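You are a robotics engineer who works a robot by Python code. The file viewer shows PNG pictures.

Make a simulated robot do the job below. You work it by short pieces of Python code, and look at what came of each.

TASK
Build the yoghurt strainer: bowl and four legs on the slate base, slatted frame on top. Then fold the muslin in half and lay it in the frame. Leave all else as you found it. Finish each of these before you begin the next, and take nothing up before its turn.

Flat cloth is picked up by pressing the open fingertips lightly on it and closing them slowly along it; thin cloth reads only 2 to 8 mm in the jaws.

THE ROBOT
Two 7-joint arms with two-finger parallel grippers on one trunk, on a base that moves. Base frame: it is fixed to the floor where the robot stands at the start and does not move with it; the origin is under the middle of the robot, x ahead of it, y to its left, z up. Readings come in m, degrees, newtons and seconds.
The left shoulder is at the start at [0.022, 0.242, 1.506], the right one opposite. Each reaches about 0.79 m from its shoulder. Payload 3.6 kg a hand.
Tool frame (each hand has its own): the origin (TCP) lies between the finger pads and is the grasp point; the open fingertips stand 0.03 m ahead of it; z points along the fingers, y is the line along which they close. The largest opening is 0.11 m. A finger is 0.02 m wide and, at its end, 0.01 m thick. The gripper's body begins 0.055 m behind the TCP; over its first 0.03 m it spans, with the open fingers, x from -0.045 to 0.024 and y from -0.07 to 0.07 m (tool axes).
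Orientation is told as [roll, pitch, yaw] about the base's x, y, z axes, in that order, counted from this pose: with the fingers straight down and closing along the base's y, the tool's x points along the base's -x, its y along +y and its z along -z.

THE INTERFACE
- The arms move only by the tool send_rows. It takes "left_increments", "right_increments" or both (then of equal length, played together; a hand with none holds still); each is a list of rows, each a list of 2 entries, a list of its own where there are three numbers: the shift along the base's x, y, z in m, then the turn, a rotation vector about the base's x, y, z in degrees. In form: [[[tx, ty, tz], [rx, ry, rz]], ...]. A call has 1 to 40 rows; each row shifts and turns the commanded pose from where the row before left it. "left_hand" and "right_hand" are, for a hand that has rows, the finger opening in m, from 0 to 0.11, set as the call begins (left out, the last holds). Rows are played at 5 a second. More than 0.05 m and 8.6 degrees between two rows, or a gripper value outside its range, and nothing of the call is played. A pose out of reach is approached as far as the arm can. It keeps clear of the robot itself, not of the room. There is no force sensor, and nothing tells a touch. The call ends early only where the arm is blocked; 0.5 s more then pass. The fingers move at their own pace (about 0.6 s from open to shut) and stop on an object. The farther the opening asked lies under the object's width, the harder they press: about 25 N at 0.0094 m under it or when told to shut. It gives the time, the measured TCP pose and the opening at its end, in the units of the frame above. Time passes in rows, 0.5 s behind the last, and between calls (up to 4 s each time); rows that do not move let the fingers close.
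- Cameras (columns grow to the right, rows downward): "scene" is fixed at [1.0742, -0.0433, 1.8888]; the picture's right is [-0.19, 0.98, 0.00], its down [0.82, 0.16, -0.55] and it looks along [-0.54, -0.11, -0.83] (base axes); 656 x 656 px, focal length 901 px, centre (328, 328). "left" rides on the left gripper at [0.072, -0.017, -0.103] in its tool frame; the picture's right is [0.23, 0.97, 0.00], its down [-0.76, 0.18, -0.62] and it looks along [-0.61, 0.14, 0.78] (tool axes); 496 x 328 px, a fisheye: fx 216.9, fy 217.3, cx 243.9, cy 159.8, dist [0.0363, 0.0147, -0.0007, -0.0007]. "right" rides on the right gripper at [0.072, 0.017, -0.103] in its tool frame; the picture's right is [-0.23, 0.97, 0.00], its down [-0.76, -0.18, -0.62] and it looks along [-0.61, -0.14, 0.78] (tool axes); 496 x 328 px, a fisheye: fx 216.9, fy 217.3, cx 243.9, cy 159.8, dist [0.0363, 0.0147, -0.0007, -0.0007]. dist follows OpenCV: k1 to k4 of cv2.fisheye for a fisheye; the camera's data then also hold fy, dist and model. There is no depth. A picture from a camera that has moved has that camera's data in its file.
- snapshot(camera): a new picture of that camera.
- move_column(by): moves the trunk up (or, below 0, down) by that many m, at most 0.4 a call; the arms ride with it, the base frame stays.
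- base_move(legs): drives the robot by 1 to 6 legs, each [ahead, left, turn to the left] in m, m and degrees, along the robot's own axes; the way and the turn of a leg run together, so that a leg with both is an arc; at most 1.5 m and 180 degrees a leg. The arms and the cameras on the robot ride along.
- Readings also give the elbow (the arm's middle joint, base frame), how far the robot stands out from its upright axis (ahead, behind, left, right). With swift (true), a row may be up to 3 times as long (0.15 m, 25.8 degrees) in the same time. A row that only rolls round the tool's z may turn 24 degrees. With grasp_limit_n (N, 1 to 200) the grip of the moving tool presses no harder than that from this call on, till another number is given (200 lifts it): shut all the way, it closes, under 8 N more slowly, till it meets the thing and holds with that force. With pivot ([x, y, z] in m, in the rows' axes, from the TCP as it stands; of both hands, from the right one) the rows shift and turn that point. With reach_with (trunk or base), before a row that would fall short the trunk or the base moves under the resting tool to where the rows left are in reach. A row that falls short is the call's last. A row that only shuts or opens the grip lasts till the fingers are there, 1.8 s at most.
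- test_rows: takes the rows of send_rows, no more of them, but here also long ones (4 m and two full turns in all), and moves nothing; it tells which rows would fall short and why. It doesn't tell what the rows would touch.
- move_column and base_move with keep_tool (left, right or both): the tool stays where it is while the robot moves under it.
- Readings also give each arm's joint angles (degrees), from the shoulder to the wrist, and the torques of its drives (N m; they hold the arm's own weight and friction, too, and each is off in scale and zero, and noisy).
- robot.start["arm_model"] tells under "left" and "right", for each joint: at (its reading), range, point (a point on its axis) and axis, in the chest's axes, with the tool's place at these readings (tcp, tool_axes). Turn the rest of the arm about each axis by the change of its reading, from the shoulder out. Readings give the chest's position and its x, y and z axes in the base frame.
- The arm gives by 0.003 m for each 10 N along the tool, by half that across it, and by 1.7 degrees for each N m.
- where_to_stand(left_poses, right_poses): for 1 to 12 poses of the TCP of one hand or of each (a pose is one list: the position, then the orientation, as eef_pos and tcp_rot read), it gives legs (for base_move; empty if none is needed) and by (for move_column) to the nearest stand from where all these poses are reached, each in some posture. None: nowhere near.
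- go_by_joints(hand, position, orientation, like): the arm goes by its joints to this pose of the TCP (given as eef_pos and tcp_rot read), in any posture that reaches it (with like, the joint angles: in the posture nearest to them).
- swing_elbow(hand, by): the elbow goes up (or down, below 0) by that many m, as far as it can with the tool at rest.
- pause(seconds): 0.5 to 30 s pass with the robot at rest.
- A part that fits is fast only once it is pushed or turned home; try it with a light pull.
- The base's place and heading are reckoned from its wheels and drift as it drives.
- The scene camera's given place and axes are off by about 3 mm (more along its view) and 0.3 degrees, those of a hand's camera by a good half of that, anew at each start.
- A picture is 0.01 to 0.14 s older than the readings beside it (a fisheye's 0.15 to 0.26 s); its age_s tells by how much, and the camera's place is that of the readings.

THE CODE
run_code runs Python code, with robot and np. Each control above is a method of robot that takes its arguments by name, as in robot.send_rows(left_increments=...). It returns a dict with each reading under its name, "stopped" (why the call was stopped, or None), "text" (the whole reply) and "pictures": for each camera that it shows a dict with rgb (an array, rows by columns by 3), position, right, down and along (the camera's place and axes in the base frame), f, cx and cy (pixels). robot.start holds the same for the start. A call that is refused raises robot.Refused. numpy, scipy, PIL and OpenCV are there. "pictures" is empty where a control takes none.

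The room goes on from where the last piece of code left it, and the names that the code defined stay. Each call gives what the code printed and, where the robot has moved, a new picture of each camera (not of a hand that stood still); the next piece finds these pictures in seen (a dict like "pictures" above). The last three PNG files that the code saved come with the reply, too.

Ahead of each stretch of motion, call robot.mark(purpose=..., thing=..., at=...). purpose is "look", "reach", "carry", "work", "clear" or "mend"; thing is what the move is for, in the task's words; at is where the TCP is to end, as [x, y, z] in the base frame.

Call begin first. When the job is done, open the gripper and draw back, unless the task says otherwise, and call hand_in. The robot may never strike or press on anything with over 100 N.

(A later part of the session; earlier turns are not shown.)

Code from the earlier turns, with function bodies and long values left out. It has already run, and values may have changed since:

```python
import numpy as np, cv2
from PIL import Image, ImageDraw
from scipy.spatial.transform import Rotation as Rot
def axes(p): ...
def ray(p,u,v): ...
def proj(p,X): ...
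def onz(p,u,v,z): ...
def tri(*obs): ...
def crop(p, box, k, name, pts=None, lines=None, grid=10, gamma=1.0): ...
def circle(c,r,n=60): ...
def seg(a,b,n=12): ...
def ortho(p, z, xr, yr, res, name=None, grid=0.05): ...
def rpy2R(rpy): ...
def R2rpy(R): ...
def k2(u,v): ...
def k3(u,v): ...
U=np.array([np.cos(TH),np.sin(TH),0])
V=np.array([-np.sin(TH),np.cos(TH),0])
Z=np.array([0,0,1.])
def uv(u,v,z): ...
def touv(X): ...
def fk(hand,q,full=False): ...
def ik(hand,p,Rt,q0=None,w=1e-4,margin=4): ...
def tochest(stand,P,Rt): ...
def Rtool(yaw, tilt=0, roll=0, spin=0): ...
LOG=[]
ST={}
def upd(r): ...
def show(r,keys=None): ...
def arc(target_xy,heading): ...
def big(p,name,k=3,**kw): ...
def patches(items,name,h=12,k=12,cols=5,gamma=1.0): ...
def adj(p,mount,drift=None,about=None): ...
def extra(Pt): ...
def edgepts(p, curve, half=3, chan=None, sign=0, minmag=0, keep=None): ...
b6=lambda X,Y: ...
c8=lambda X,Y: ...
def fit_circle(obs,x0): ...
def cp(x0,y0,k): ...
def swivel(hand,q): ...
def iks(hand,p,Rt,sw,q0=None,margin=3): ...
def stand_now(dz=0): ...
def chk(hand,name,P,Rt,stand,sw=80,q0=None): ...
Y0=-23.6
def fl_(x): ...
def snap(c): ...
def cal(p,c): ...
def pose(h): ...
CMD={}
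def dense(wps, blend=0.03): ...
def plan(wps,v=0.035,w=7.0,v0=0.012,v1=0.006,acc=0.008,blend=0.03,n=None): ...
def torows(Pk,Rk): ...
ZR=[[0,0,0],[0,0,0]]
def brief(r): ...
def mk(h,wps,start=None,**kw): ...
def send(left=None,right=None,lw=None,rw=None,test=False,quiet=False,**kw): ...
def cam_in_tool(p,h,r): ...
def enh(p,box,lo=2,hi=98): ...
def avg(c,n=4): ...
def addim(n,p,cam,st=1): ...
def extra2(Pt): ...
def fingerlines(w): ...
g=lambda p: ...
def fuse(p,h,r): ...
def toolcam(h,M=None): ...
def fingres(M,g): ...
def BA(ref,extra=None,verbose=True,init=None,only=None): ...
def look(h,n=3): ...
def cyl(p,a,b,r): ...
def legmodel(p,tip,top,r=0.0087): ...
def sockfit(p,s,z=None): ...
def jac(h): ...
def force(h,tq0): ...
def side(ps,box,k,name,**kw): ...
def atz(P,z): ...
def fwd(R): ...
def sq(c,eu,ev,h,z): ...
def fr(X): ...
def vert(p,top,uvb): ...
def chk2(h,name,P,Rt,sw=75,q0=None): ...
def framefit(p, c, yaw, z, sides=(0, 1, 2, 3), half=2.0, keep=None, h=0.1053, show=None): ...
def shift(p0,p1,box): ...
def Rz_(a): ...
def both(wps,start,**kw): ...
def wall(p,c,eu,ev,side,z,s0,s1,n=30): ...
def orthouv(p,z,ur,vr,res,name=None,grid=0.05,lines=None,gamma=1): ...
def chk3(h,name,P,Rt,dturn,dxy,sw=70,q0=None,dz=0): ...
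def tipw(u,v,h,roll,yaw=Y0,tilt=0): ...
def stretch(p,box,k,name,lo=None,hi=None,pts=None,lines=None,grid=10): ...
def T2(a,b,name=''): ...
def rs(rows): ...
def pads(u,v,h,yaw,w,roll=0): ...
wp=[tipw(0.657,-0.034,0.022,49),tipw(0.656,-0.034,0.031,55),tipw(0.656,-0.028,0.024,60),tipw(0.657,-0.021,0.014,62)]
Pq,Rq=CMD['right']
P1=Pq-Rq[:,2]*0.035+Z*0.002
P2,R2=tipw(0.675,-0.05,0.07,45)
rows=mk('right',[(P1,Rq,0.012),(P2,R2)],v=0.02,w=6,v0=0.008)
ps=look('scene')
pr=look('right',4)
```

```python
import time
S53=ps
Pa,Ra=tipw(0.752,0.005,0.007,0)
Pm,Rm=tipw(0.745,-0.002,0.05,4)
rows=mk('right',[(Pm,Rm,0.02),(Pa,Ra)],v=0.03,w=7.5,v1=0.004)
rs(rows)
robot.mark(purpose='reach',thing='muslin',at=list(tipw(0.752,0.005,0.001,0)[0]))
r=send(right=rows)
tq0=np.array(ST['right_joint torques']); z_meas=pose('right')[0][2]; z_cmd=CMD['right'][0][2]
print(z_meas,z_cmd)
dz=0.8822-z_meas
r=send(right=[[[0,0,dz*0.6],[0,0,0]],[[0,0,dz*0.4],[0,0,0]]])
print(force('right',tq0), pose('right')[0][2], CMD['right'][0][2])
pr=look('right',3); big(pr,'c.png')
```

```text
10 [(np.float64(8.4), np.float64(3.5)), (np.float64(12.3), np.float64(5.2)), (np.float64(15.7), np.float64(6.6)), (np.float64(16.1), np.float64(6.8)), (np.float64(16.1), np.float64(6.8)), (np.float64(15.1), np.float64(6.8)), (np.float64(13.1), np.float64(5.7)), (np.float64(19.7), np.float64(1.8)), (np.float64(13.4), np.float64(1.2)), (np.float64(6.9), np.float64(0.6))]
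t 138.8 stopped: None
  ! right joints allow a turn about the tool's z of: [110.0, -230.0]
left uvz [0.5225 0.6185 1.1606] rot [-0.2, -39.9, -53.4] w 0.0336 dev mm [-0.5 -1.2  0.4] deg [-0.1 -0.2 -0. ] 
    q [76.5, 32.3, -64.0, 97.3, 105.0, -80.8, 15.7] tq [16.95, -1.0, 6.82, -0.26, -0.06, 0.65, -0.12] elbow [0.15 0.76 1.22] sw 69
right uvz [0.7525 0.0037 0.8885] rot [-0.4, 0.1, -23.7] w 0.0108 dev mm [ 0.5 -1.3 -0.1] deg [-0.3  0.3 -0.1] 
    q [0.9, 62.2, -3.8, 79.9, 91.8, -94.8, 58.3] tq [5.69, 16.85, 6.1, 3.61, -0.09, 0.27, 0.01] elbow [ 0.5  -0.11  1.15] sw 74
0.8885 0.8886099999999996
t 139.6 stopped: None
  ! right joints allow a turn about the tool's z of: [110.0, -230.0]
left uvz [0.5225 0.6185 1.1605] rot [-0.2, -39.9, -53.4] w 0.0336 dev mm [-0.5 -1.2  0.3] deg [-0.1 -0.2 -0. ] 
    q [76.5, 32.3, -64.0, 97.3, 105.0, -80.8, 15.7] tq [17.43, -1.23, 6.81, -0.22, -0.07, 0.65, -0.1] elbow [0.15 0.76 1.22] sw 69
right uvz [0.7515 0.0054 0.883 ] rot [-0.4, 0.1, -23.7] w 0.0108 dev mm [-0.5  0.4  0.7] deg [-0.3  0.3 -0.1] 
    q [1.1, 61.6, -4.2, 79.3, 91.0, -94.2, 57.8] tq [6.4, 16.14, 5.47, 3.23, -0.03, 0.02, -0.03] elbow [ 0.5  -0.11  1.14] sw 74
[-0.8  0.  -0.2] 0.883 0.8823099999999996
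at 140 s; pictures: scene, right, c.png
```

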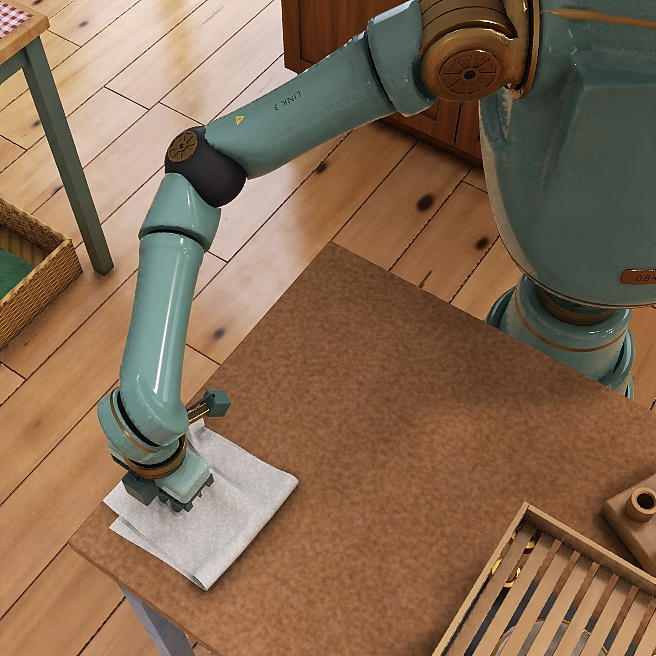

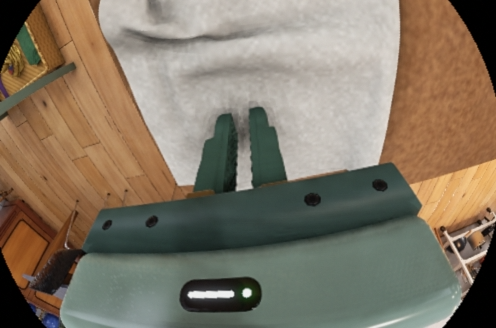

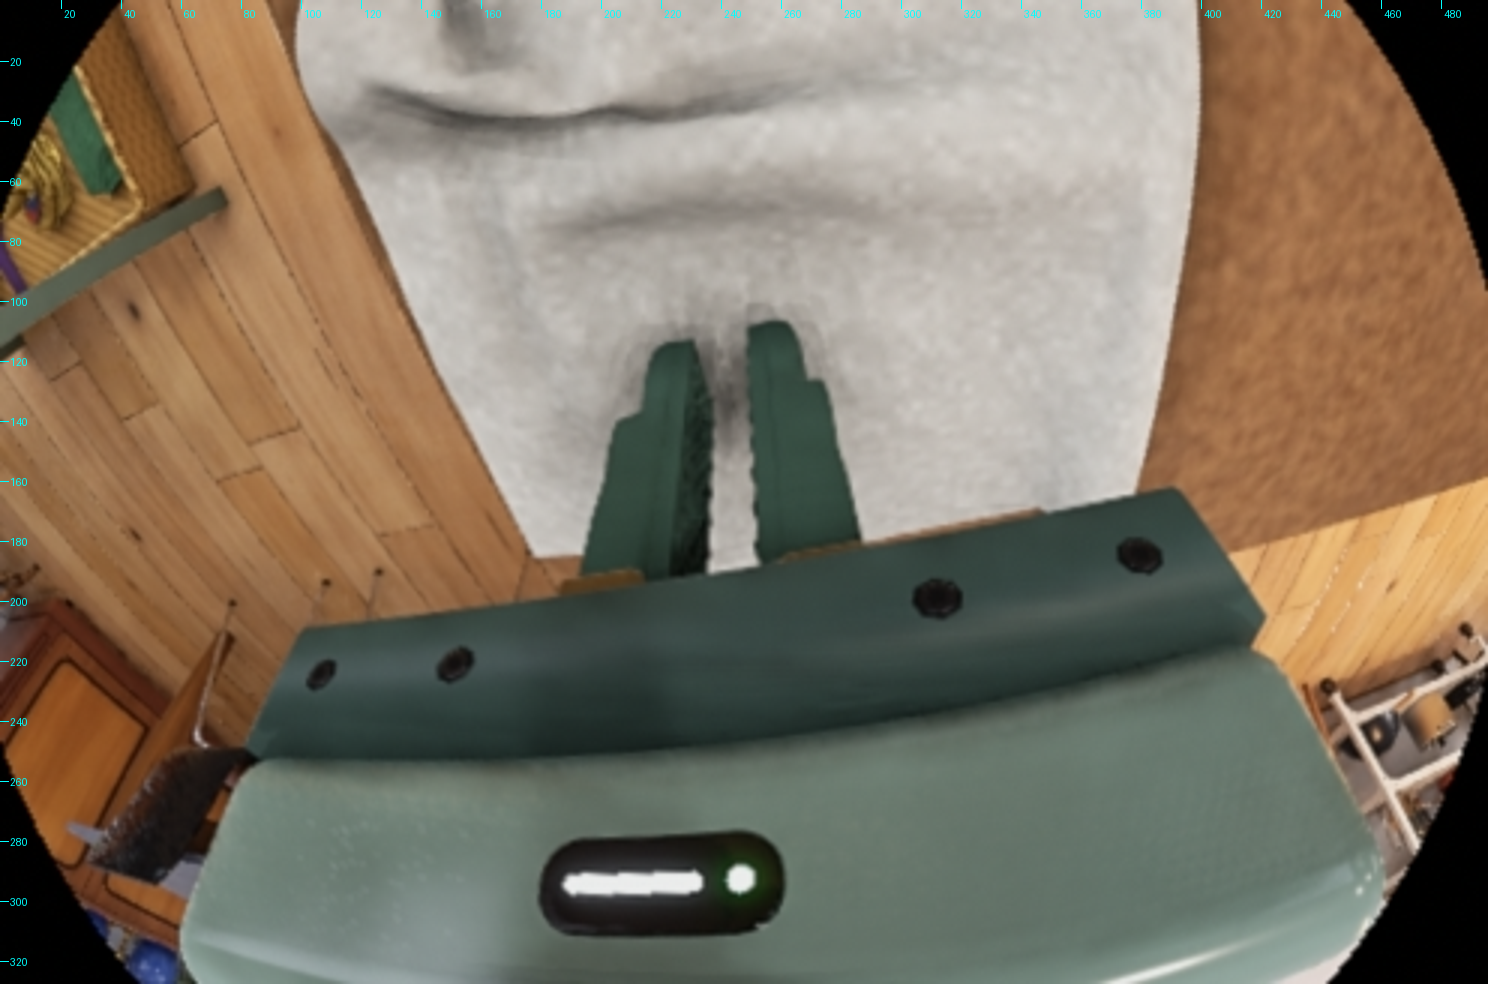

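```python
Pq,Rq=CMD['right']
d=0.0115*U+0.026*V
fr=np.array([0.08,0.17,0.25,0.25,0.17,0.08])
rows=[[[0,0,-0.0008],[0,0,0]]]+[[list(d*f),[0,0,0]] for f in fr]
robot.mark(purpose='work',thing='muslin',at=list(Pq+d))
r=send(right=rows)
print(force('right',tq0))
ps=look('scene'); pr=look('right',3); big(pr,'c.png')
orthouv(ps,0.852,(0.62,0.86),(-0.09,0.17),0.00022,'b.png',grid=0.02,gamma=1.6)
orthouv(pr,0.852,(0.62,0.86),(-0.09,0.17),0.00022,'a.png',grid=0.02,gamma=1.6)
```

```text
t 141.3 stopped: None
  ! right joints allow a turn about the tool's z of: [110.0, -230.0]
left uvz [0.5223 0.6185 1.1606] rot [-0.2, -39.9, -53.4] w 0.0336 dev mm [-0.7 -1.2  0.4] deg [-0.1 -0.2 -0. ] 
    q [76.5, 32.3, -64.0, 97.3, 105.0, -80.8, 15.7] tq [17.27, -0.9, 6.88, -0.24, -0.04, 0.65, -0.11] elbow [0.15 0.76 1.22] sw 69
right uvz [0.7659 0.0314 0.8829] rot [-0.4, 0.1, -23.7] w 0.0109 dev mm [2.4 0.4 1.4] deg [-0.3  0.3 -0.1] 
    q [9.6, 58.3, -9.1, 76.6, 89.1, -97.6, 60.0] tq [7.39, 14.61, 4.95, 3.33, -0.11, 0.24, -0.04] elbow [ 0.51 -0.09  1.13] sw 69
[ 1.5  1.6 -3. ]
at 141 s; pictures: scene, right, c.png, b.png, a.png
```

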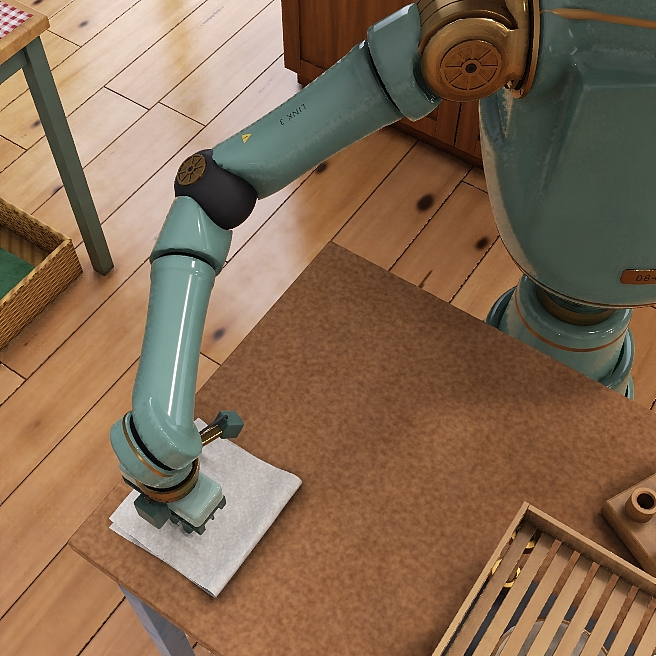

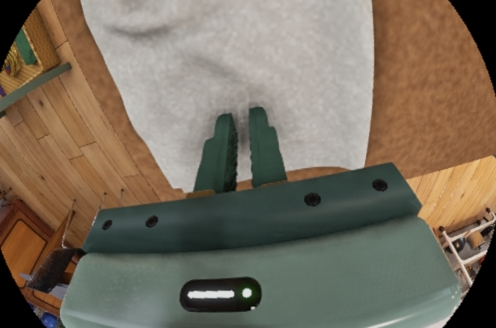

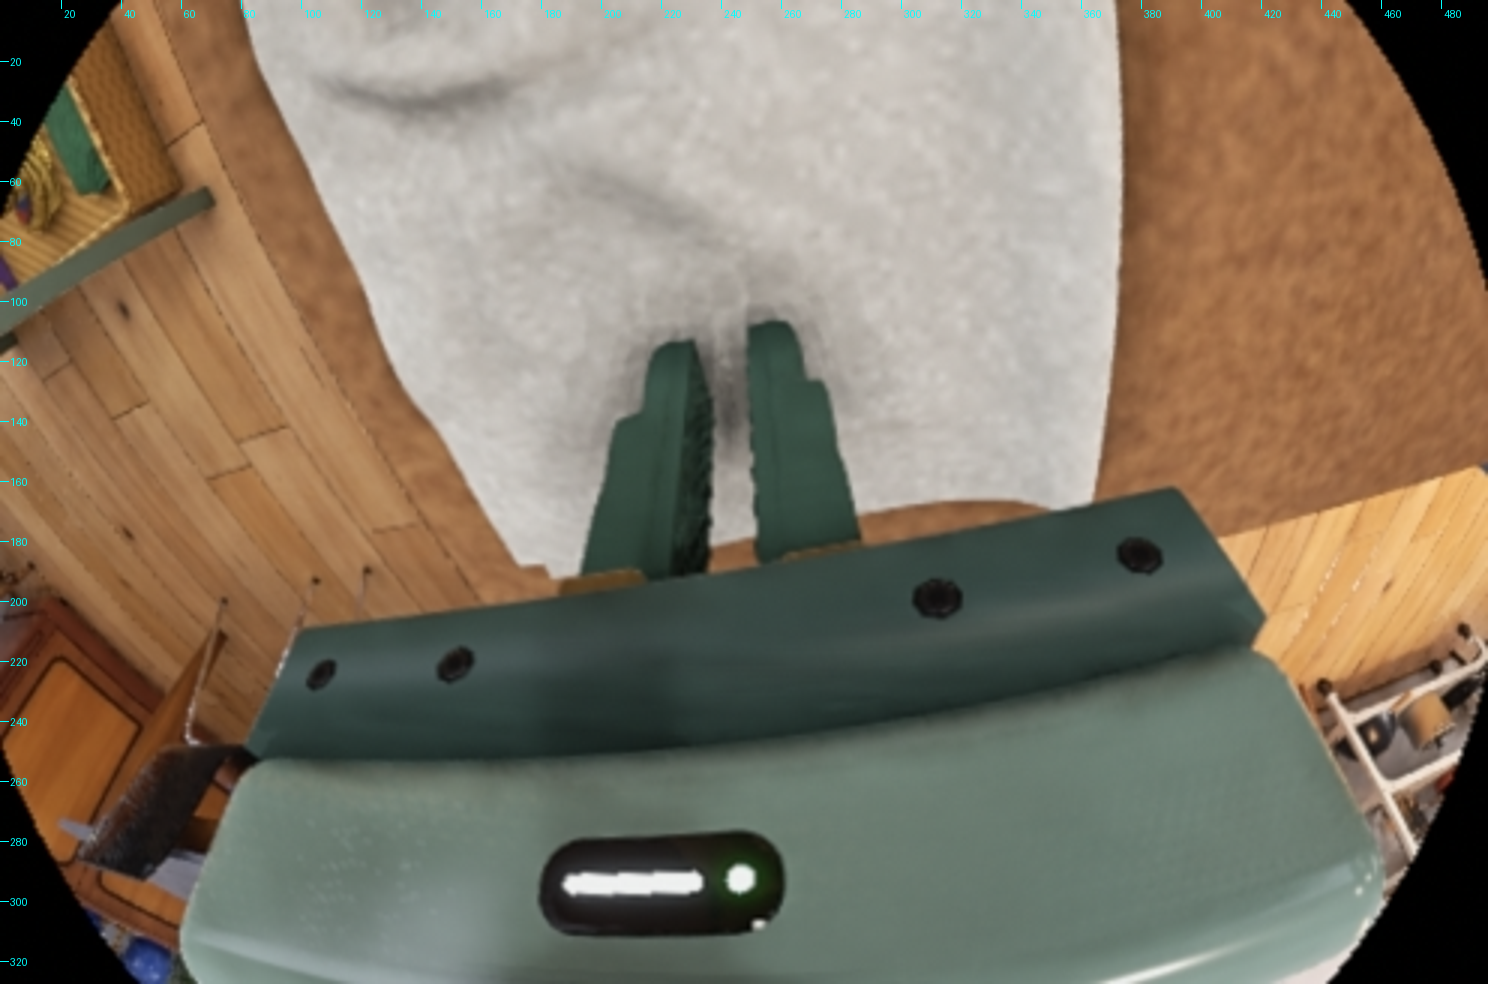

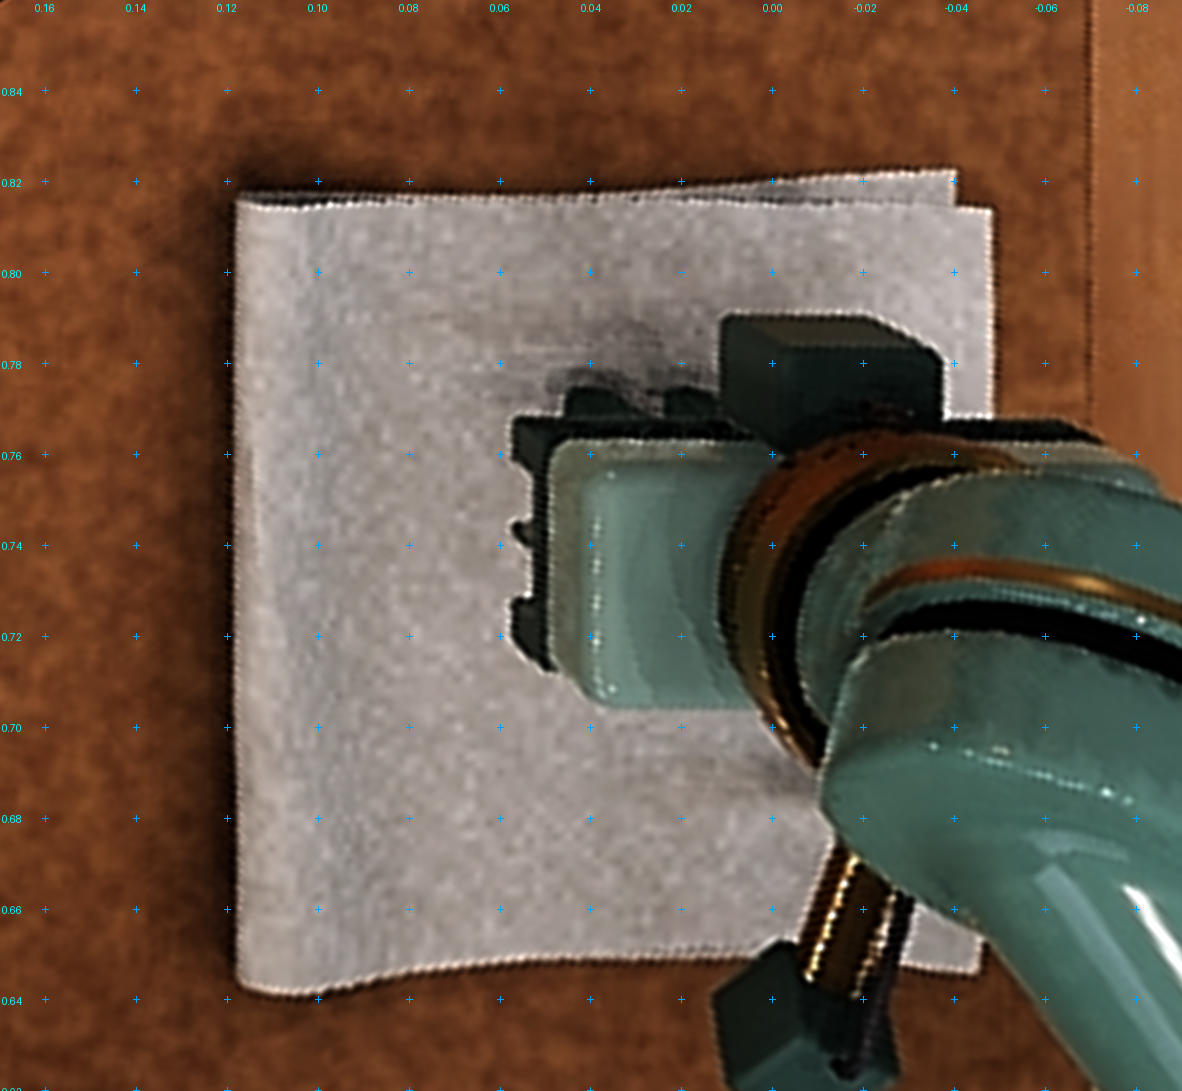

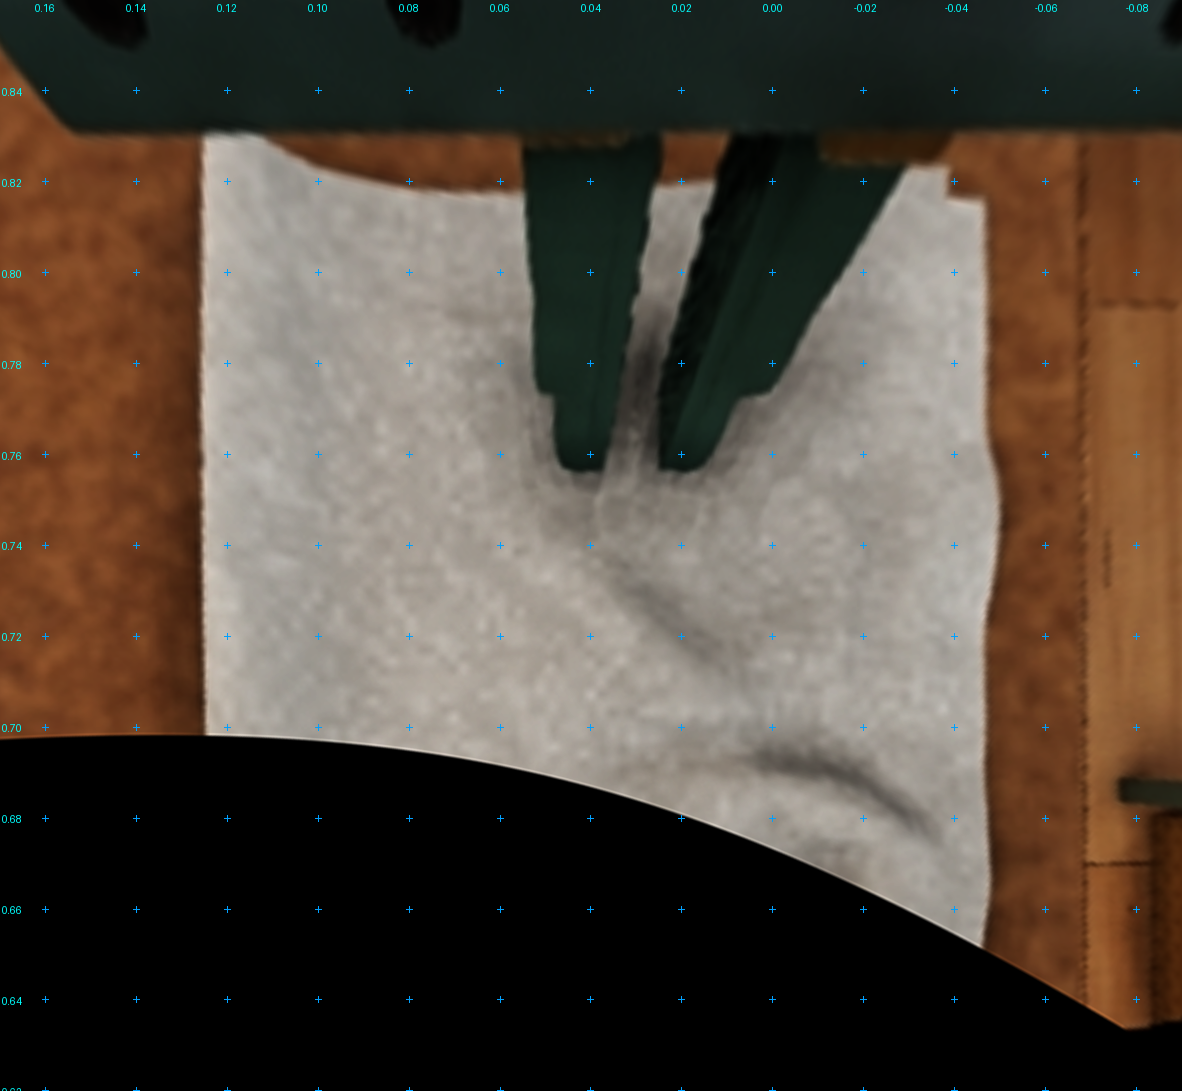

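```python
S56=ps; R56=pr
import scipy.sparse as sp_
from scipy.spatial import cKDTree
class Cloth:
    def __init__(s,nu=9,nv=17,Lg=0.014,shear=0.3,mu=0.6,muc=0.3):
        s.nu,s.nv,s.mu,s.muc=nu,nv,mu,muc
        a,b=np.meshgrid(np.linspace(0,0.172,nu),np.linspace(0,0.342,nv),indexing='ij')
        s.X0=np.c_[a.ravel(),b.ravel(),np.zeros(nu*nv)]; I=np.arange(nu*nv).reshape(nu,nv); s.I=I
        T=[]
        for i in range(nu-1):
            for j in range(nv-1):
                if (i+j)%2: T+=[(I[i,j],I[i+1,j],I[i+1,j+1]),(I[i,j],I[i+1,j+1],I[i,j+1])]
                else: T+=[(I[i,j],I[i+1,j],I[i,j+1]),(I[i+1,j],I[i+1,j+1],I[i,j+1])]
        s.T=np.array(T); ed={}
        for t in T:
            for k in range(3): ed.setdefault(tuple(sorted((t[k],t[(k+1)%3]))),[]).append(t[(k+2)%3])
        E=np.array(list(ed)); L=np.linalg.norm(s.X0[E[:,0]]-s.X0[E[:,1]],axis=1); dg=L>L.min()*1.2
        s.groups=[]
        for m,k in((dg,shear),(~dg,1.0)):
            idx=list(np.where(m)[0])
            while idx:
                used=set(); g=[]; rest=[]
                for e in idx:
                    if E[e,0] in used or E[e,1] in used: rest.append(e)
                    else: g.append(e); used|=set(E[e])
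                s.groups.append((E[g,0],E[g,1],L[g],k)); idx=rest
        h2=0.172*0.342/((nu-1)*(nv-1)); K=np.zeros((nu*nv,)*2)
        def cot(a,b): return a@b/np.linalg.norm(np.cross(a,b))
        for (i,j),o in ed.items():
            if len(o)==2:
                x0,x1,x2,x3=s.X0[[i,j,o[0],o[1]]]
                c1,c2,c3,c4=cot(x1-x0,x2-x0),cot(x1-x0,x3-x0),cot(x0-x1,x2-x1),cot(x0-x1,x3-x1)
                k=np.array([c3+c4,c1+c2,-c1-c3,-c2-c4]); ix=[i,j,o[0],o[1]]
                K[np.ix_(ix,ix)]+=np.outer(k,k)/h2
        s.K=sp_.csr_matrix(K*9.81*Lg**3/h2)
        s.x=s.X0.copy(); s.v=np.zeros_like(s.x); s.w=np.ones(nu*nv); s.pin=None; s.boxes=[]; s.t=0
        d0=np.linalg.norm(s.X0[:,None]-s.X0[s.T].mean(1)[None],axis=2); s.far=d0>L.min()*1.2
        s.SP=np.array([[1/3,1/3,1/3],[.5,.5,0],[0,.5,.5],[.5,0,.5],[2/3,1/6,1/6],[1/6,2/3,1/6],[1/6,1/6,2/3]]); s.hc=L.min()
    def fold(s,u0,vf,z0):
        a=s.X0[:,1]-0.171; s.x=np.c_[u0+s.X0[:,0],vf-abs(a),z0+0.001+np.where(a>0,0.003,0)+np.where(abs(a)<1e-6,0.004,0)+np.where((a>1e-6)&(a<0.03),0.006,0)]; s.v[:]=0
    def step(s,dt=0.001,damp=3.0):
        x=s.x; s.v+=dt*(-(s.K@x)+[0,0,-9.81]); s.v*=1-damp*dt; p=x+dt*s.v; w=s.w
        if s.pin is not None: p[s.pin[0]]=s.pin[1]
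        for it in range(2):
            for a,b,L,k in s.groups:
                d=p[b]-p[a]; l=np.sqrt((d*d).sum(1)); c=(k*(l-L)/l/np.maximum(w[a]+w[b],1e-9))[:,None]*d
                p[a]+=c*w[a,None]; p[b]-=c*w[b,None]
        if s.t%8==0:
            c=p[s.T].mean(1); D=((p[:,None]-c[None])**2).sum(2); s.pv,s.pt=np.where((D<(s.hc*0.95)**2)&s.far)
        if len(s.pv):
            tv=s.T[s.pt]; A,B,C=p[tv[:,0]],p[tv[:,1]],p[tv[:,2]]; n=np.cross(B-A,C-A); nn=np.sqrt((n*n).sum(1))+1e-12; n/=nn[:,None]; q=p[s.pv]
            d=((q-A)*n).sum(1); m=abs(d)<0.0025
            if m.any():
                tv,A,B,C,n,nn,q,d,pv=tv[m],A[m],B[m],C[m],n[m],nn[m],q[m],d[m],s.pv[m]
                b0=(np.cross(C-B,q-B)*n).sum(1)/nn; b1=(np.cross(A-C,q-C)*n).sum(1)/nn; bb=np.c_[b0,b1,1-b0-b1]; m=(bb>-0.05).all(1)
                tv,n,d,pv,bb=tv[m],n[m],d[m],pv[m],bb[m]
                if len(pv):
                    ro=x[pv]-(x[tv]*bb[:,:,None]).sum(1); sg=np.sign((ro*n).sum(1)); pen=np.minimum(0.0025-sg*d,0.001)*0.5; n=n*sg[:,None]
                    rel=(p[pv]-(p[tv]*bb[:,:,None]).sum(1))-ro; rel-=n*(rel*n).sum(1)[:,None]; rl=np.sqrt((rel*rel).sum(1))+1e-12
                    c=(n*pen[:,None]-rel*np.minimum(0.5,s.muc*pen/rl)[:,None])/(w[pv]+(w[tv]*bb*bb).sum(1)+1e-6)[:,None]
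                    dp=np.zeros_like(p); np.add.at(dp,pv,c); np.add.at(dp,tv.ravel(),-(bb[:,:,None]*c[:,None]).reshape(-1,3)); cnt=np.bincount(np.r_[pv,tv.ravel()],np.r_[np.ones(len(pv)),abs(bb).ravel()],len(p))
                    p+=dp*(w/np.maximum(cnt*0.7,1))[:,None]
        for lo,hi,thin in s.boxes:
            if (p.min(0)>hi).any() or (p.max(0)<lo).any(): continue
            if thin:
                Q=np.einsum('kj,tjd->tkd',s.SP,p[s.T]); ti,ki=np.where(((Q>lo)&(Q<hi)).all(2))
                if len(ti):
                    q=Q[ti,ki]; bb=s.SP[ki]; tv=s.T[ti]; qo=(x[tv]*bb[:,:,None]).sum(1); c=s.push(q,qo,lo,hi)/((bb*bb).sum(1))[:,None]
                    dp=np.zeros_like(p); np.add.at(dp,tv.ravel(),(bb[:,:,None]*c[:,None]).reshape(-1,3)); cnt=np.bincount(tv.ravel(),(bb>0).ravel()*1.0,len(p)); p+=dp*(w/np.maximum(cnt,1))[:,None]
            m=((p>lo)&(p<hi)).all(1)&(w>0)
            if m.any(): p[m]+=s.push(p[m],x[m],lo,hi)
        s.v=np.clip((p-x)/dt,-1.5,1.5); s.x=p; s.t+=1
    def push(s,q,qo,lo,hi):
        D=np.c_[q-lo,hi-q]; k=D.argmin(1); pen=D[np.arange(len(q)),k]; n=np.zeros_like(q); n[np.arange(len(q)),k%3]=np.where(k<3,-1,1)
        rel=q-qo; rel-=n*(rel*n).sum(1)[:,None]; rl=np.sqrt((rel*rel).sum(1))+1e-12
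        return n*pen[:,None]-rel*np.minimum(1,s.mu*pen/rl)[:,None]
    def run(s,T):
        for _ in range(int(T*1000)): s.step()
    def grab(s,idx,loc,P,Rm,T=0.4):
        s.w[idx]=0; x0=s.x[idx].copy(); s.loc=np.array(loc); s.idx=idx; s.P,s.R=np.array(P),Rm; x1=s.P+s.loc@Rm.T
        for a in np.linspace(0,1,int(T*1000)): s.pin=(idx,x0+(x1-x0)*a); s.step()
    def move(s,P,Rm,T):
        rv=Rot.from_matrix(Rm@s.R.T).as_rotvec(); al=np.linspace(0,1,int(T*1000)); al=al*al*(3-2*al)*0.6+0.4*al; RR=Rot.from_rotvec(al[:,None]*rv).as_matrix()@s.R
        for a,Rr in zip(al,RR): s.pin=(s.idx,s.P+(np.array(P)-s.P)*a+s.loc@Rr.T); s.step()
        s.P,s.R=np.array(P),Rm
    def release(s): s.w[:]=1; s.pin=None
    def draw(s,view='top',c=None,half=0.13,px=300):
        c=s.x.mean(0) if c is None else np.array(c); ax={'top':([0,-1,0],[-1,0,0],[0,0,1]),'u':([0,-1,0],[0,0,-1],[-1,0,0]),'v':([1,0,0],[0,0,-1],[0,-1,0])}[view]; Am=np.array(ax,float)
        f=lambda X:(X-c)@Am.T; q=f(s.x); im=Image.new('RGB',(px,px),(90,50,30)); d=ImageDraw.Draw(im); k=px/2/half
        for lo,hi,thin in s.boxes:
            a,b=f(np.array([lo,hi]))[:,:2]*k+px/2; d.rectangle([min(a[0],b[0]),min(a[1],b[1]),max(a[0],b[0]),max(a[1],b[1])],outline=(0,200,0))
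        n=np.cross(q[s.T[:,1]]-q[s.T[:,0]],q[s.T[:,2]]-q[s.T[:,0]]); n/=np.linalg.norm(n,axis=1)[:,None]; n*=np.sign(n[:,2:]+1e-9); sh=np.clip(n@np.array([0.4,0.4,0.82]),0.15,1)
        for t in np.argsort(q[s.T][:,:,2].mean(1)):
            col=np.array([255,255,255]) if s.X0[s.T[t],1].mean()>0.171 else np.array([255,200,160])
            d.polygon([tuple(z) for z in q[s.T[t],:2]*k+px/2],fill=tuple((col*sh[t]).astype(int)))
        return im
def sheet(ims,ncol,name):
    px=ims[0].size[0]; o=Image.new('RGB',(px*ncol,px*((len(ims)+ncol-1)//ncol)))
    for i,m in enumerate(ims): o.paste(m,(px*(i%ncol),px*(i//ncol)))
    o.save(name)
Rx=lambda a:Rot.from_euler('x',a,degrees=True).as_matrix()
Ry=lambda a:Rot.from_euler('y',a,degrees=True).as_matrix()
Rz=lambda a:Rot.from_euler('z',a,degrees=True).as_matrix()
TAB=(np.array([0.3,-0.071,0.7]),np.array([0.864,0.6,0.853]),False)
t0=time.time(); ims=[]
for Lg in (0.010,0.016):
    C=Cloth(Lg=Lg); C.boxes=[TAB]; C.x=C.X0+[0.648,-0.04,0.853]
    idx=[C.I[4,14],C.I[4,15],C.I[4,16]]
    C.grab(idx,[[0,-0.001,-0.004],[0,0,0.0173],[0,0.001,-0.004]],[0.734,0.275,0.858],np.eye(3))
    C.move([0.734,0.22,0.95],Rx(10),0.8); C.move([0.734,0.12,0.99],Rx(25),0.8); ims+=[C.draw('top'),C.draw('u')]
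    C.move([0.734,0.04,0.94],Rx(40),0.7); C.move([0.734,-0.006,0.867],Rx(52),0.8); C.release(); C.run(0.5); ims+=[C.draw('top'),C.draw('u')]
    print(time.time()-t0)
sheet(ims,4,'a.png')
```

```text
3.443793296813965
6.7264299392700195
at 141 s; pictures: a.png
```

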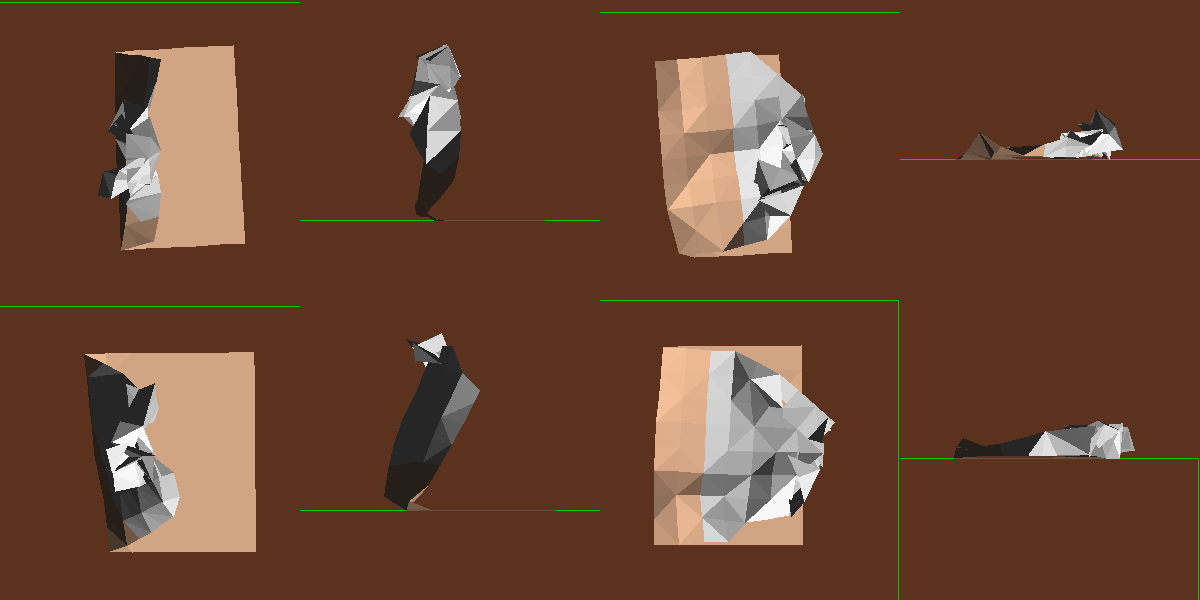

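```python
_grab=Cloth.grab
def grab2(s,idx,loc,P,Rm,T=0.4):
    s.far0=s.far.copy(); s.far=s.far.copy()
    near=(np.linalg.norm(s.X0[:,None]-s.X0[idx][None],axis=2).min(1)<1e-4)
    s.far[near,:]=False; s.far[:,near[s.T].any(1)]=False
    _grab(s,idx,loc,P,Rm,T)
Cloth.grab=grab2
def firstfold(Lg,selfc=True,shear=0.3):
    C=Cloth(Lg=Lg,shear=shear); C.boxes=[TAB]; C.x=C.X0+[0.648,-0.04,0.853]; ims=[]
    if not selfc: C.far[:]=False
    idx=[C.I[4,14],C.I[4,15],C.I[4,16]]
    C.grab(idx,[[0,-0.003,-0.004],[0,0,0.0171],[0,0.003,-0.004]],[0.734,0.275,0.858],np.eye(3)); ims+=[C.draw('top',c=[0.734,0.2,0.86])]
    C.move([0.734,0.22,0.95],Rx(10),0.8); C.move([0.734,0.12,0.99],Rx(25),0.8); ims+=[C.draw('v')]
    C.move([0.734,0.04,0.94],Rx(40),0.7); C.move([0.734,-0.006,0.867],Rx(52),0.8); C.release(); C.run(0.5); ims+=[C.draw('top'),C.draw('u')]
    print(Lg,selfc,abs(C.v).max())
    return ims
ims=firstfold(0.010,False)+firstfold(0.016,False)+firstfold(0.016,True)+firstfold(0.022,True)
sheet(ims,4,'a.png')
```

```text
0.01 False 0.025241077546492297
0.016 False 0.013112009460525265
0.016 True 0.22817275495634615
0.022 True 0.051704323534296215
at 141 s; pictures: a.png
```

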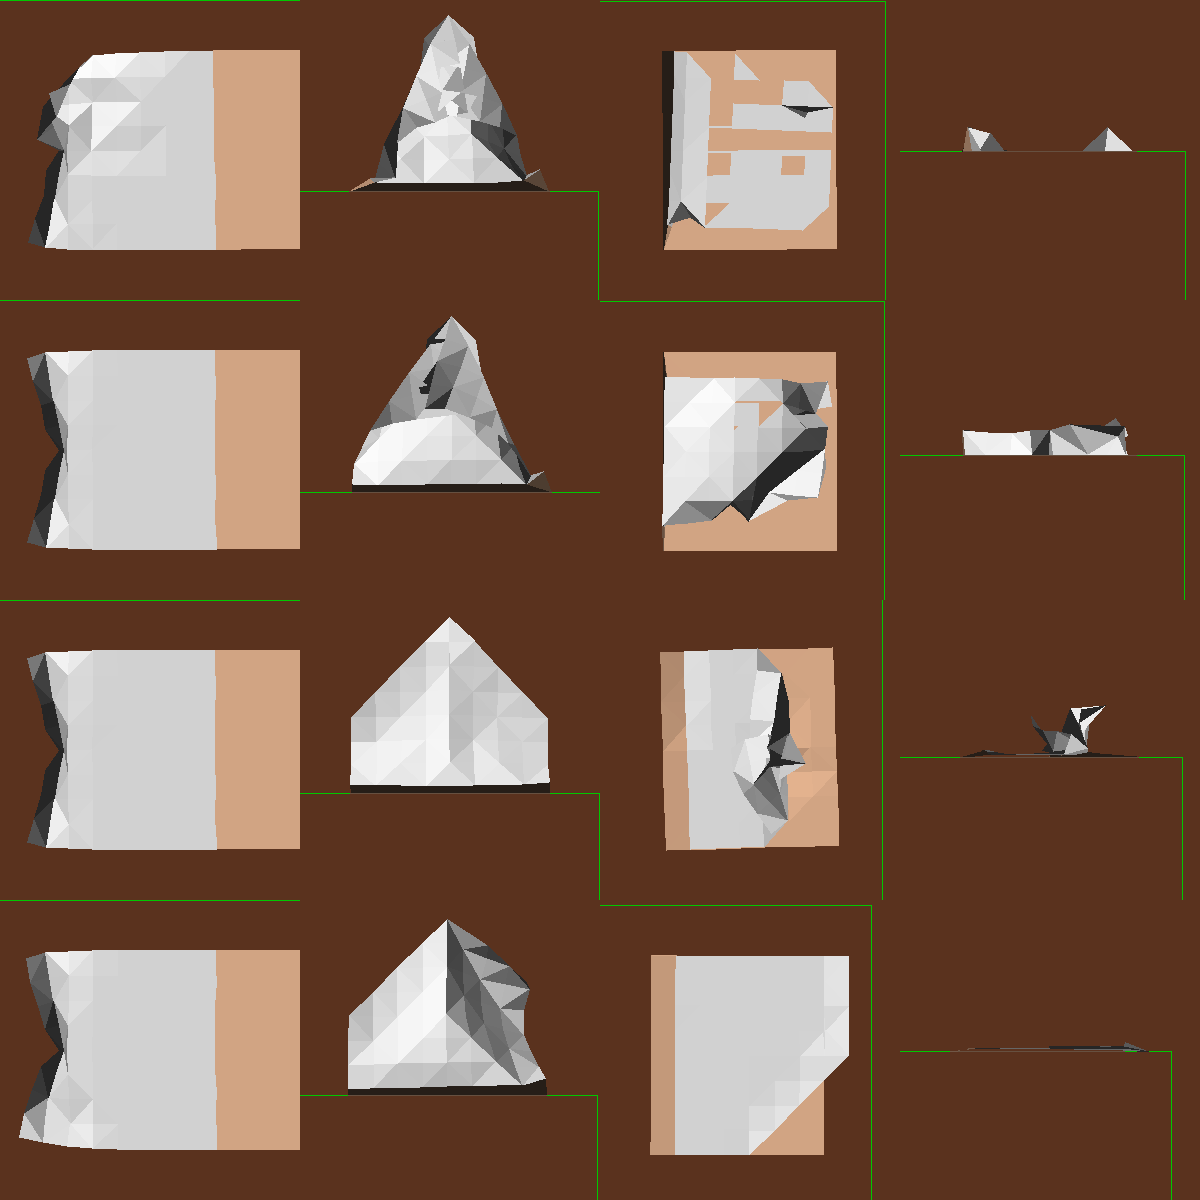

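```python
def crs(a,b): return np.c_[a[:,1]*b[:,2]-a[:,2]*b[:,1],a[:,2]*b[:,0]-a[:,0]*b[:,2],a[:,0]*b[:,1]-a[:,1]*b[:,0]]
class Bend:
    def __init__(s,C,Lg):
        ed={}
        for t in C.T:
            for k in range(3): ed.setdefault(tuple(sorted((t[k],t[(k+1)%3]))),[]).append(t[(k+2)%3])
        s.H=np.array([(o[0],o[1],i,j) for (i,j),o in ed.items() if len(o)==2]); h2=0.172*0.342/((C.nu-1)*(C.nv-1))
        L2=((C.X0[s.H[:,2]]-C.X0[s.H[:,3]])**2).sum(1); s.k=9.81*Lg**3*L2/h2/h2; s.th=np.zeros(len(s.H)); s.n=len(C.X0)
        s.M=sp_.csr_matrix((np.ones(s.H.size),(s.H.T.ravel(),np.arange(s.H.size))),shape=(s.n,s.H.size))
    def __matmul__(s,x):
        x1,x2,x3,x4=[x[s.H[:,k]] for k in range(4)]; E=x4-x3; e=np.sqrt((E*E).sum(1)); N1=crs(x1-x3,x1-x4); N2=crs(x2-x4,x2-x3)
        a=(N1*N1).sum(1); b=(N2*N2).sum(1); th=np.arctan2((crs(N1,N2)*E).sum(1)/e,(N1*N2).sum(1)); th+=2*np.pi*np.round((s.th-th)/(2*np.pi)); s.th=th
        A=N1/a[:,None]; B=N2/b[:,None]; dt=lambda q:((q*E).sum(1)/e)[:,None]
        f=-(s.k*th)[:,None]
        return s.M@np.r_[f*e[:,None]*A,f*e[:,None]*B,f*(dt(x1-x4)*A+dt(x2-x4)*B),-f*(dt(x1-x3)*A+dt(x2-x3)*B)]
def mkC(Lg,shear,**k):
    C=Cloth(Lg=Lg,shear=shear,**k); C.K=Bend(C,Lg); C.boxes=[TAB]; return C
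def firstfold(Lg,shear):
    C=mkC(Lg,shear); C.x=C.X0+[0.648,-0.04,0.853]; ims=[]
    idx=[C.I[4,14],C.I[4,15],C.I[4,16]]
    C.grab(idx,[[0,-0.003,-0.004],[0,0,0.0171],[0,0.003,-0.004]],[0.734,0.275,0.858],np.eye(3)); ims+=[C.draw('top',c=[0.734,0.2,0.86])]
    C.move([0.734,0.22,0.95],Rx(10),0.8); C.move([0.734,0.12,0.99],Rx(25),0.8); ims+=[C.draw('v')]
    C.move([0.734,0.04,0.94],Rx(40),0.7); C.move([0.734,-0.006,0.867],Rx(52),0.8); C.release(); C.run(0.5); ims+=[C.draw('top'),C.draw('u')]
    print(Lg,shear,abs(C.v).max())
    return ims
ims=firstfold(0.009,0.3)+firstfold(0.013,0.3)+firstfold(0.009,0.003)+firstfold(0.013,0.003)
sheet(ims,4,'a.png')
```

```text
0.009 0.3 0.1215808561821699
0.013 0.3 0.09607272073652862
0.009 0.003 0.032473826953816065
0.013 0.003 0.14056375276916278
at 141 s; pictures: a.png
```

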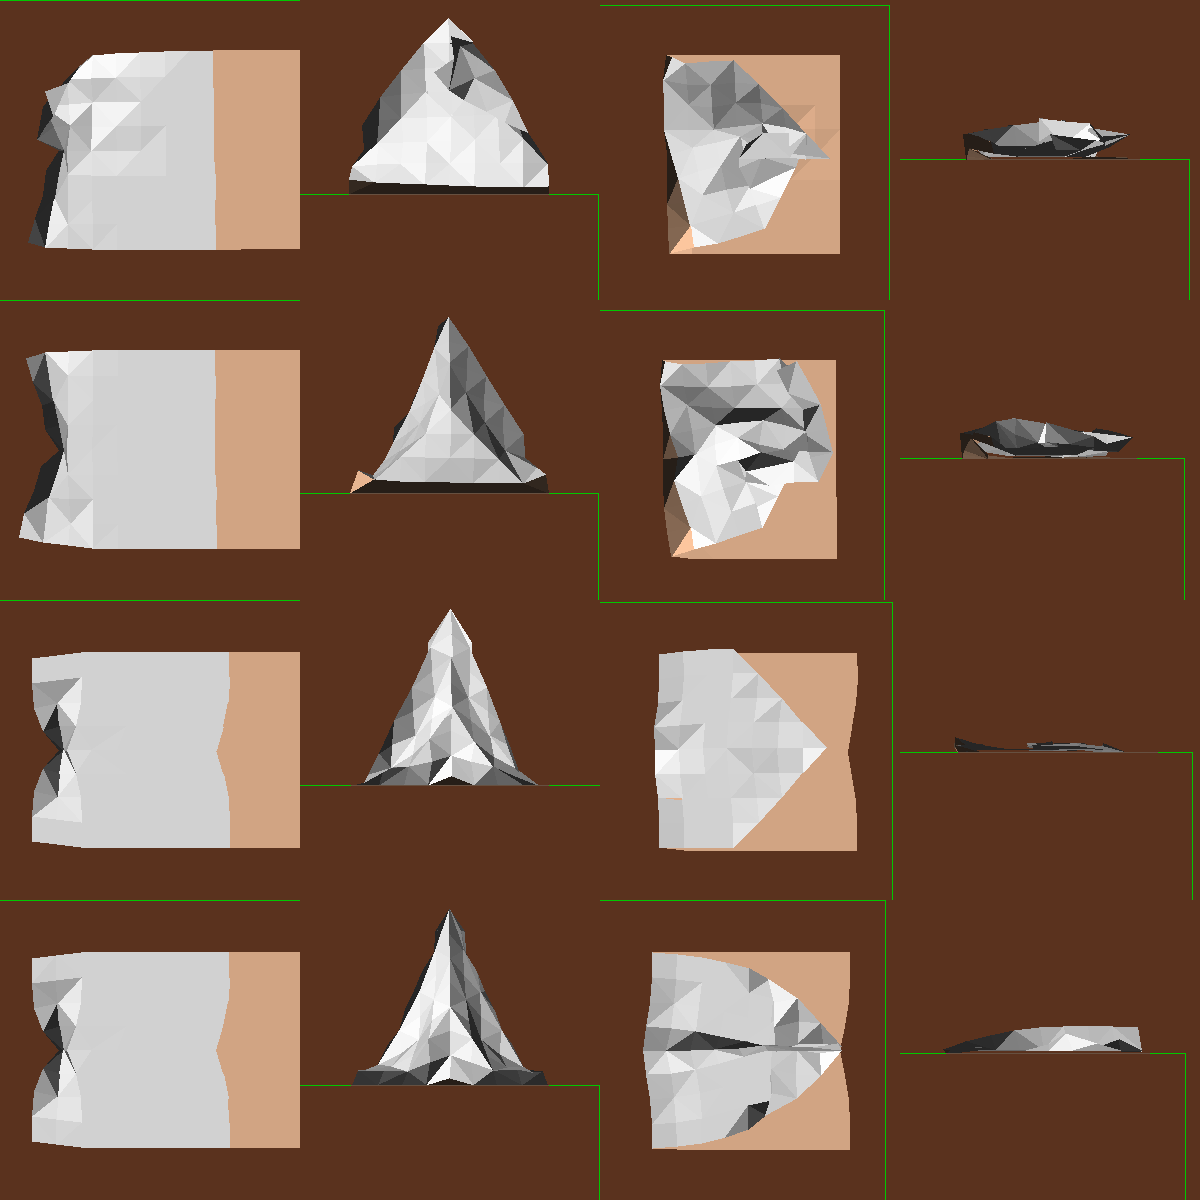

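```python
pics=[k for k,v in globals().items() if isinstance(v,dict) and 'rgb' in v]
print(pics); print(type(LOG),len(LOG))
def firstfold(Lg,shear,nu=8,nv=15):
    C=mkC(Lg,shear,nu=nu,nv=nv); C.x=C.X0+[0.648,-0.04,0.853]; ims=[]; hh=0.342/(nv-1); hu=0.172/(nu-1)/2
    idx=[];loc=[]
    for i,x in((nu//2-1,-hu),(nu//2,hu)):
        idx+=[C.I[i,nv-3],C.I[i,nv-2],C.I[i,nv-1]]; loc+=[[x,-0.003,-0.004],[x,0,hh-0.0042],[x,0.003,-0.004]]
    C.grab(idx,loc,[0.734,0.272,0.858],np.eye(3)); ims+=[C.draw('top',c=[0.734,0.2,0.86])]
    C.move([0.734,0.22,0.95],Rx(10),0.8); C.move([0.734,0.12,0.99],Rx(25),0.8); ims+=[C.draw('v')]
    C.move([0.734,0.04,0.94],Rx(40),0.7); C.move([0.734,-0.006,0.867],Rx(52),0.8); C.release(); C.run(0.5); ims+=[C.draw('top'),C.draw('u')]
    print(Lg,shear,abs(C.v).max())
    return ims
ims=firstfold(0.013,0.01)+firstfold(0.018,0.01)+firstfold(0.018,0.1)+firstfold(0.024,0.01)
sheet(ims,4,'a.png')
```

```text
['p', 'S0', 'L0', 'Rr0', 'S1', 'L1', 'Rr1', 'L2', 'L3', 'L4', 'L5', 'R5', 'S5', 'L6', 'L7', 'R7', 'L8', 'L8a', 'ps', 'img', 'L9', 'L10', 'L11', 'R11', 'L12', 'R12', 'L13', 'R13', 'L14', 'L15', 'L16', 'L17', 'L18', 'L19', 'L20', 'pr', 'tp', 'L21', 'R21', 'L22', 'L23', 'L24', 'L25', 'L26', 'L27', 'L28', 'R28', 'L29', 'L30', 'L31', 'L32', 'L33', 'Sx', 'L34', 'R34', 'S35', 'L35', 'R35', 'S36', 'L37', 'R37', 'S37', 'S38', 'S39', 'L39', 'R39', 'S40', 'L40', 'R40', 'pl', 'L41', 'R41', 'S41', 'L42', 'R42', 'S42', 'R43', 'S43', 'R44', 'S44', 'R45', 'S45', 'L45', 'R46', 'S46', 'L46', 'R47', 'S47', 'L47', 'R48', 'S48', 'L48', 'S50', 'R50', 'L50', 'R51', 'S53', 'S56', 'R56']
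<class 'list'> 68
0.013 0.01 0.13022393528445628
0.018 0.01 0.032760708878032396
0.018 0.1 0.06466727237808279
0.024 0.01 0.0270561019372062
at 141 s; pictures: a.png
```

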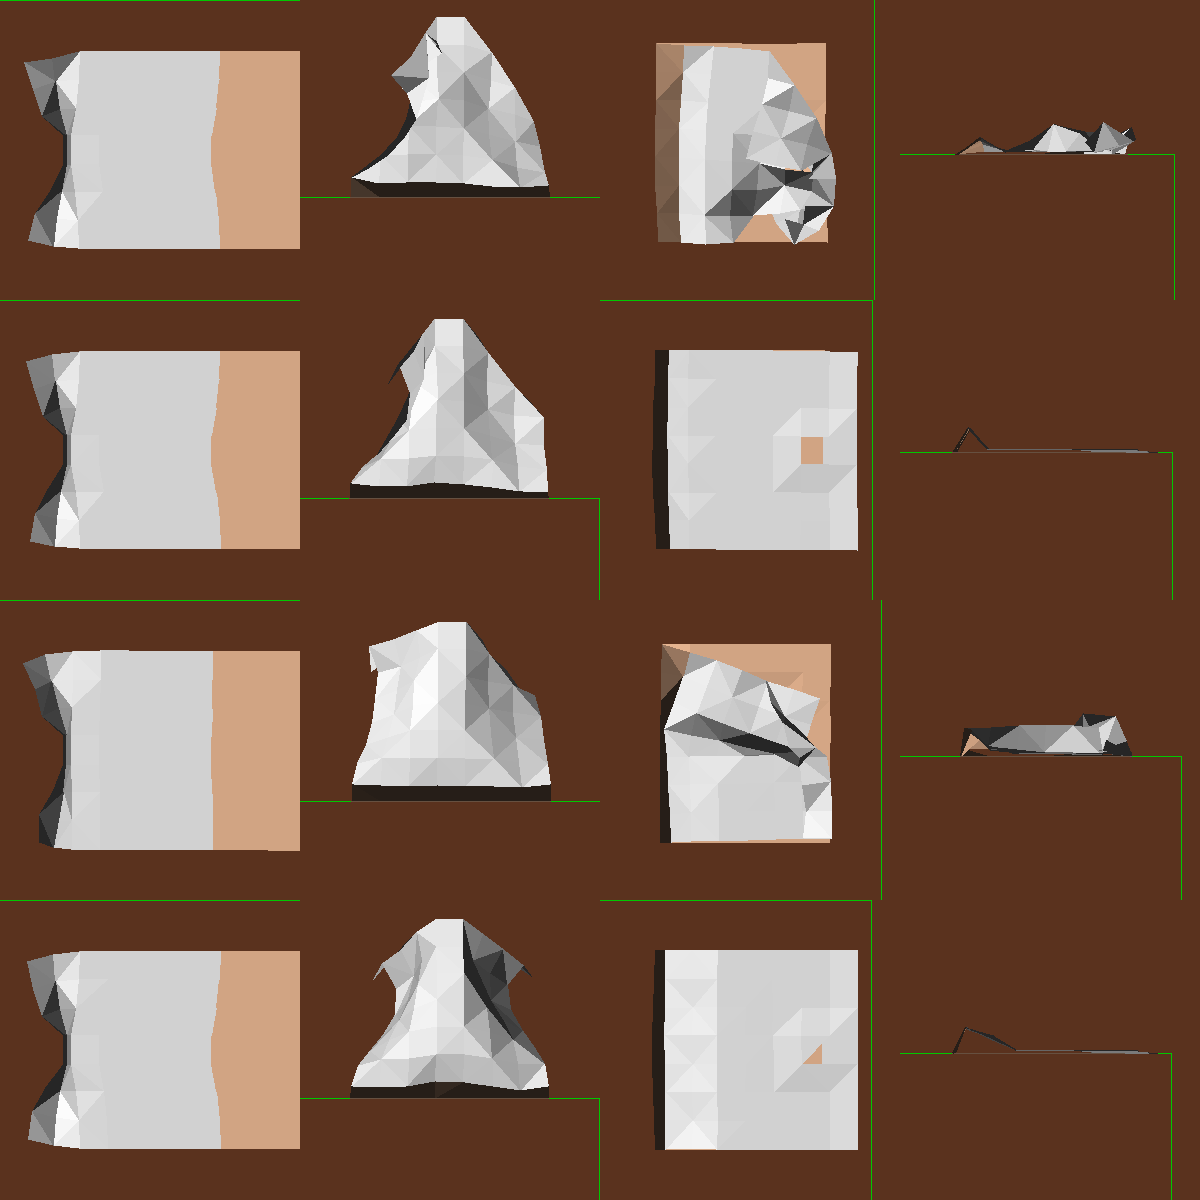

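```python
ims=[]
for k in ['S45','S46','S47','S48']:
    ims.append(Image.fromarray(globals()[k]['rgb'][380:656,100:376]).resize((480,480),Image.BICUBIC))
for k in ['R45','R46','R47','R48']:
    ims.append(Image.fromarray(globals()[k]['rgb'][0:300,100:400]).resize((480,480),Image.BICUBIC))
for k in ['L45','L46','L47','L48']:
    ims.append(Image.fromarray(globals()[k]['rgb'][10:140,50:180]).resize((480,480),Image.BICUBIC))
sheet(ims,4,'a.png')
```

```text
at 141 s; pictures: a.png
```

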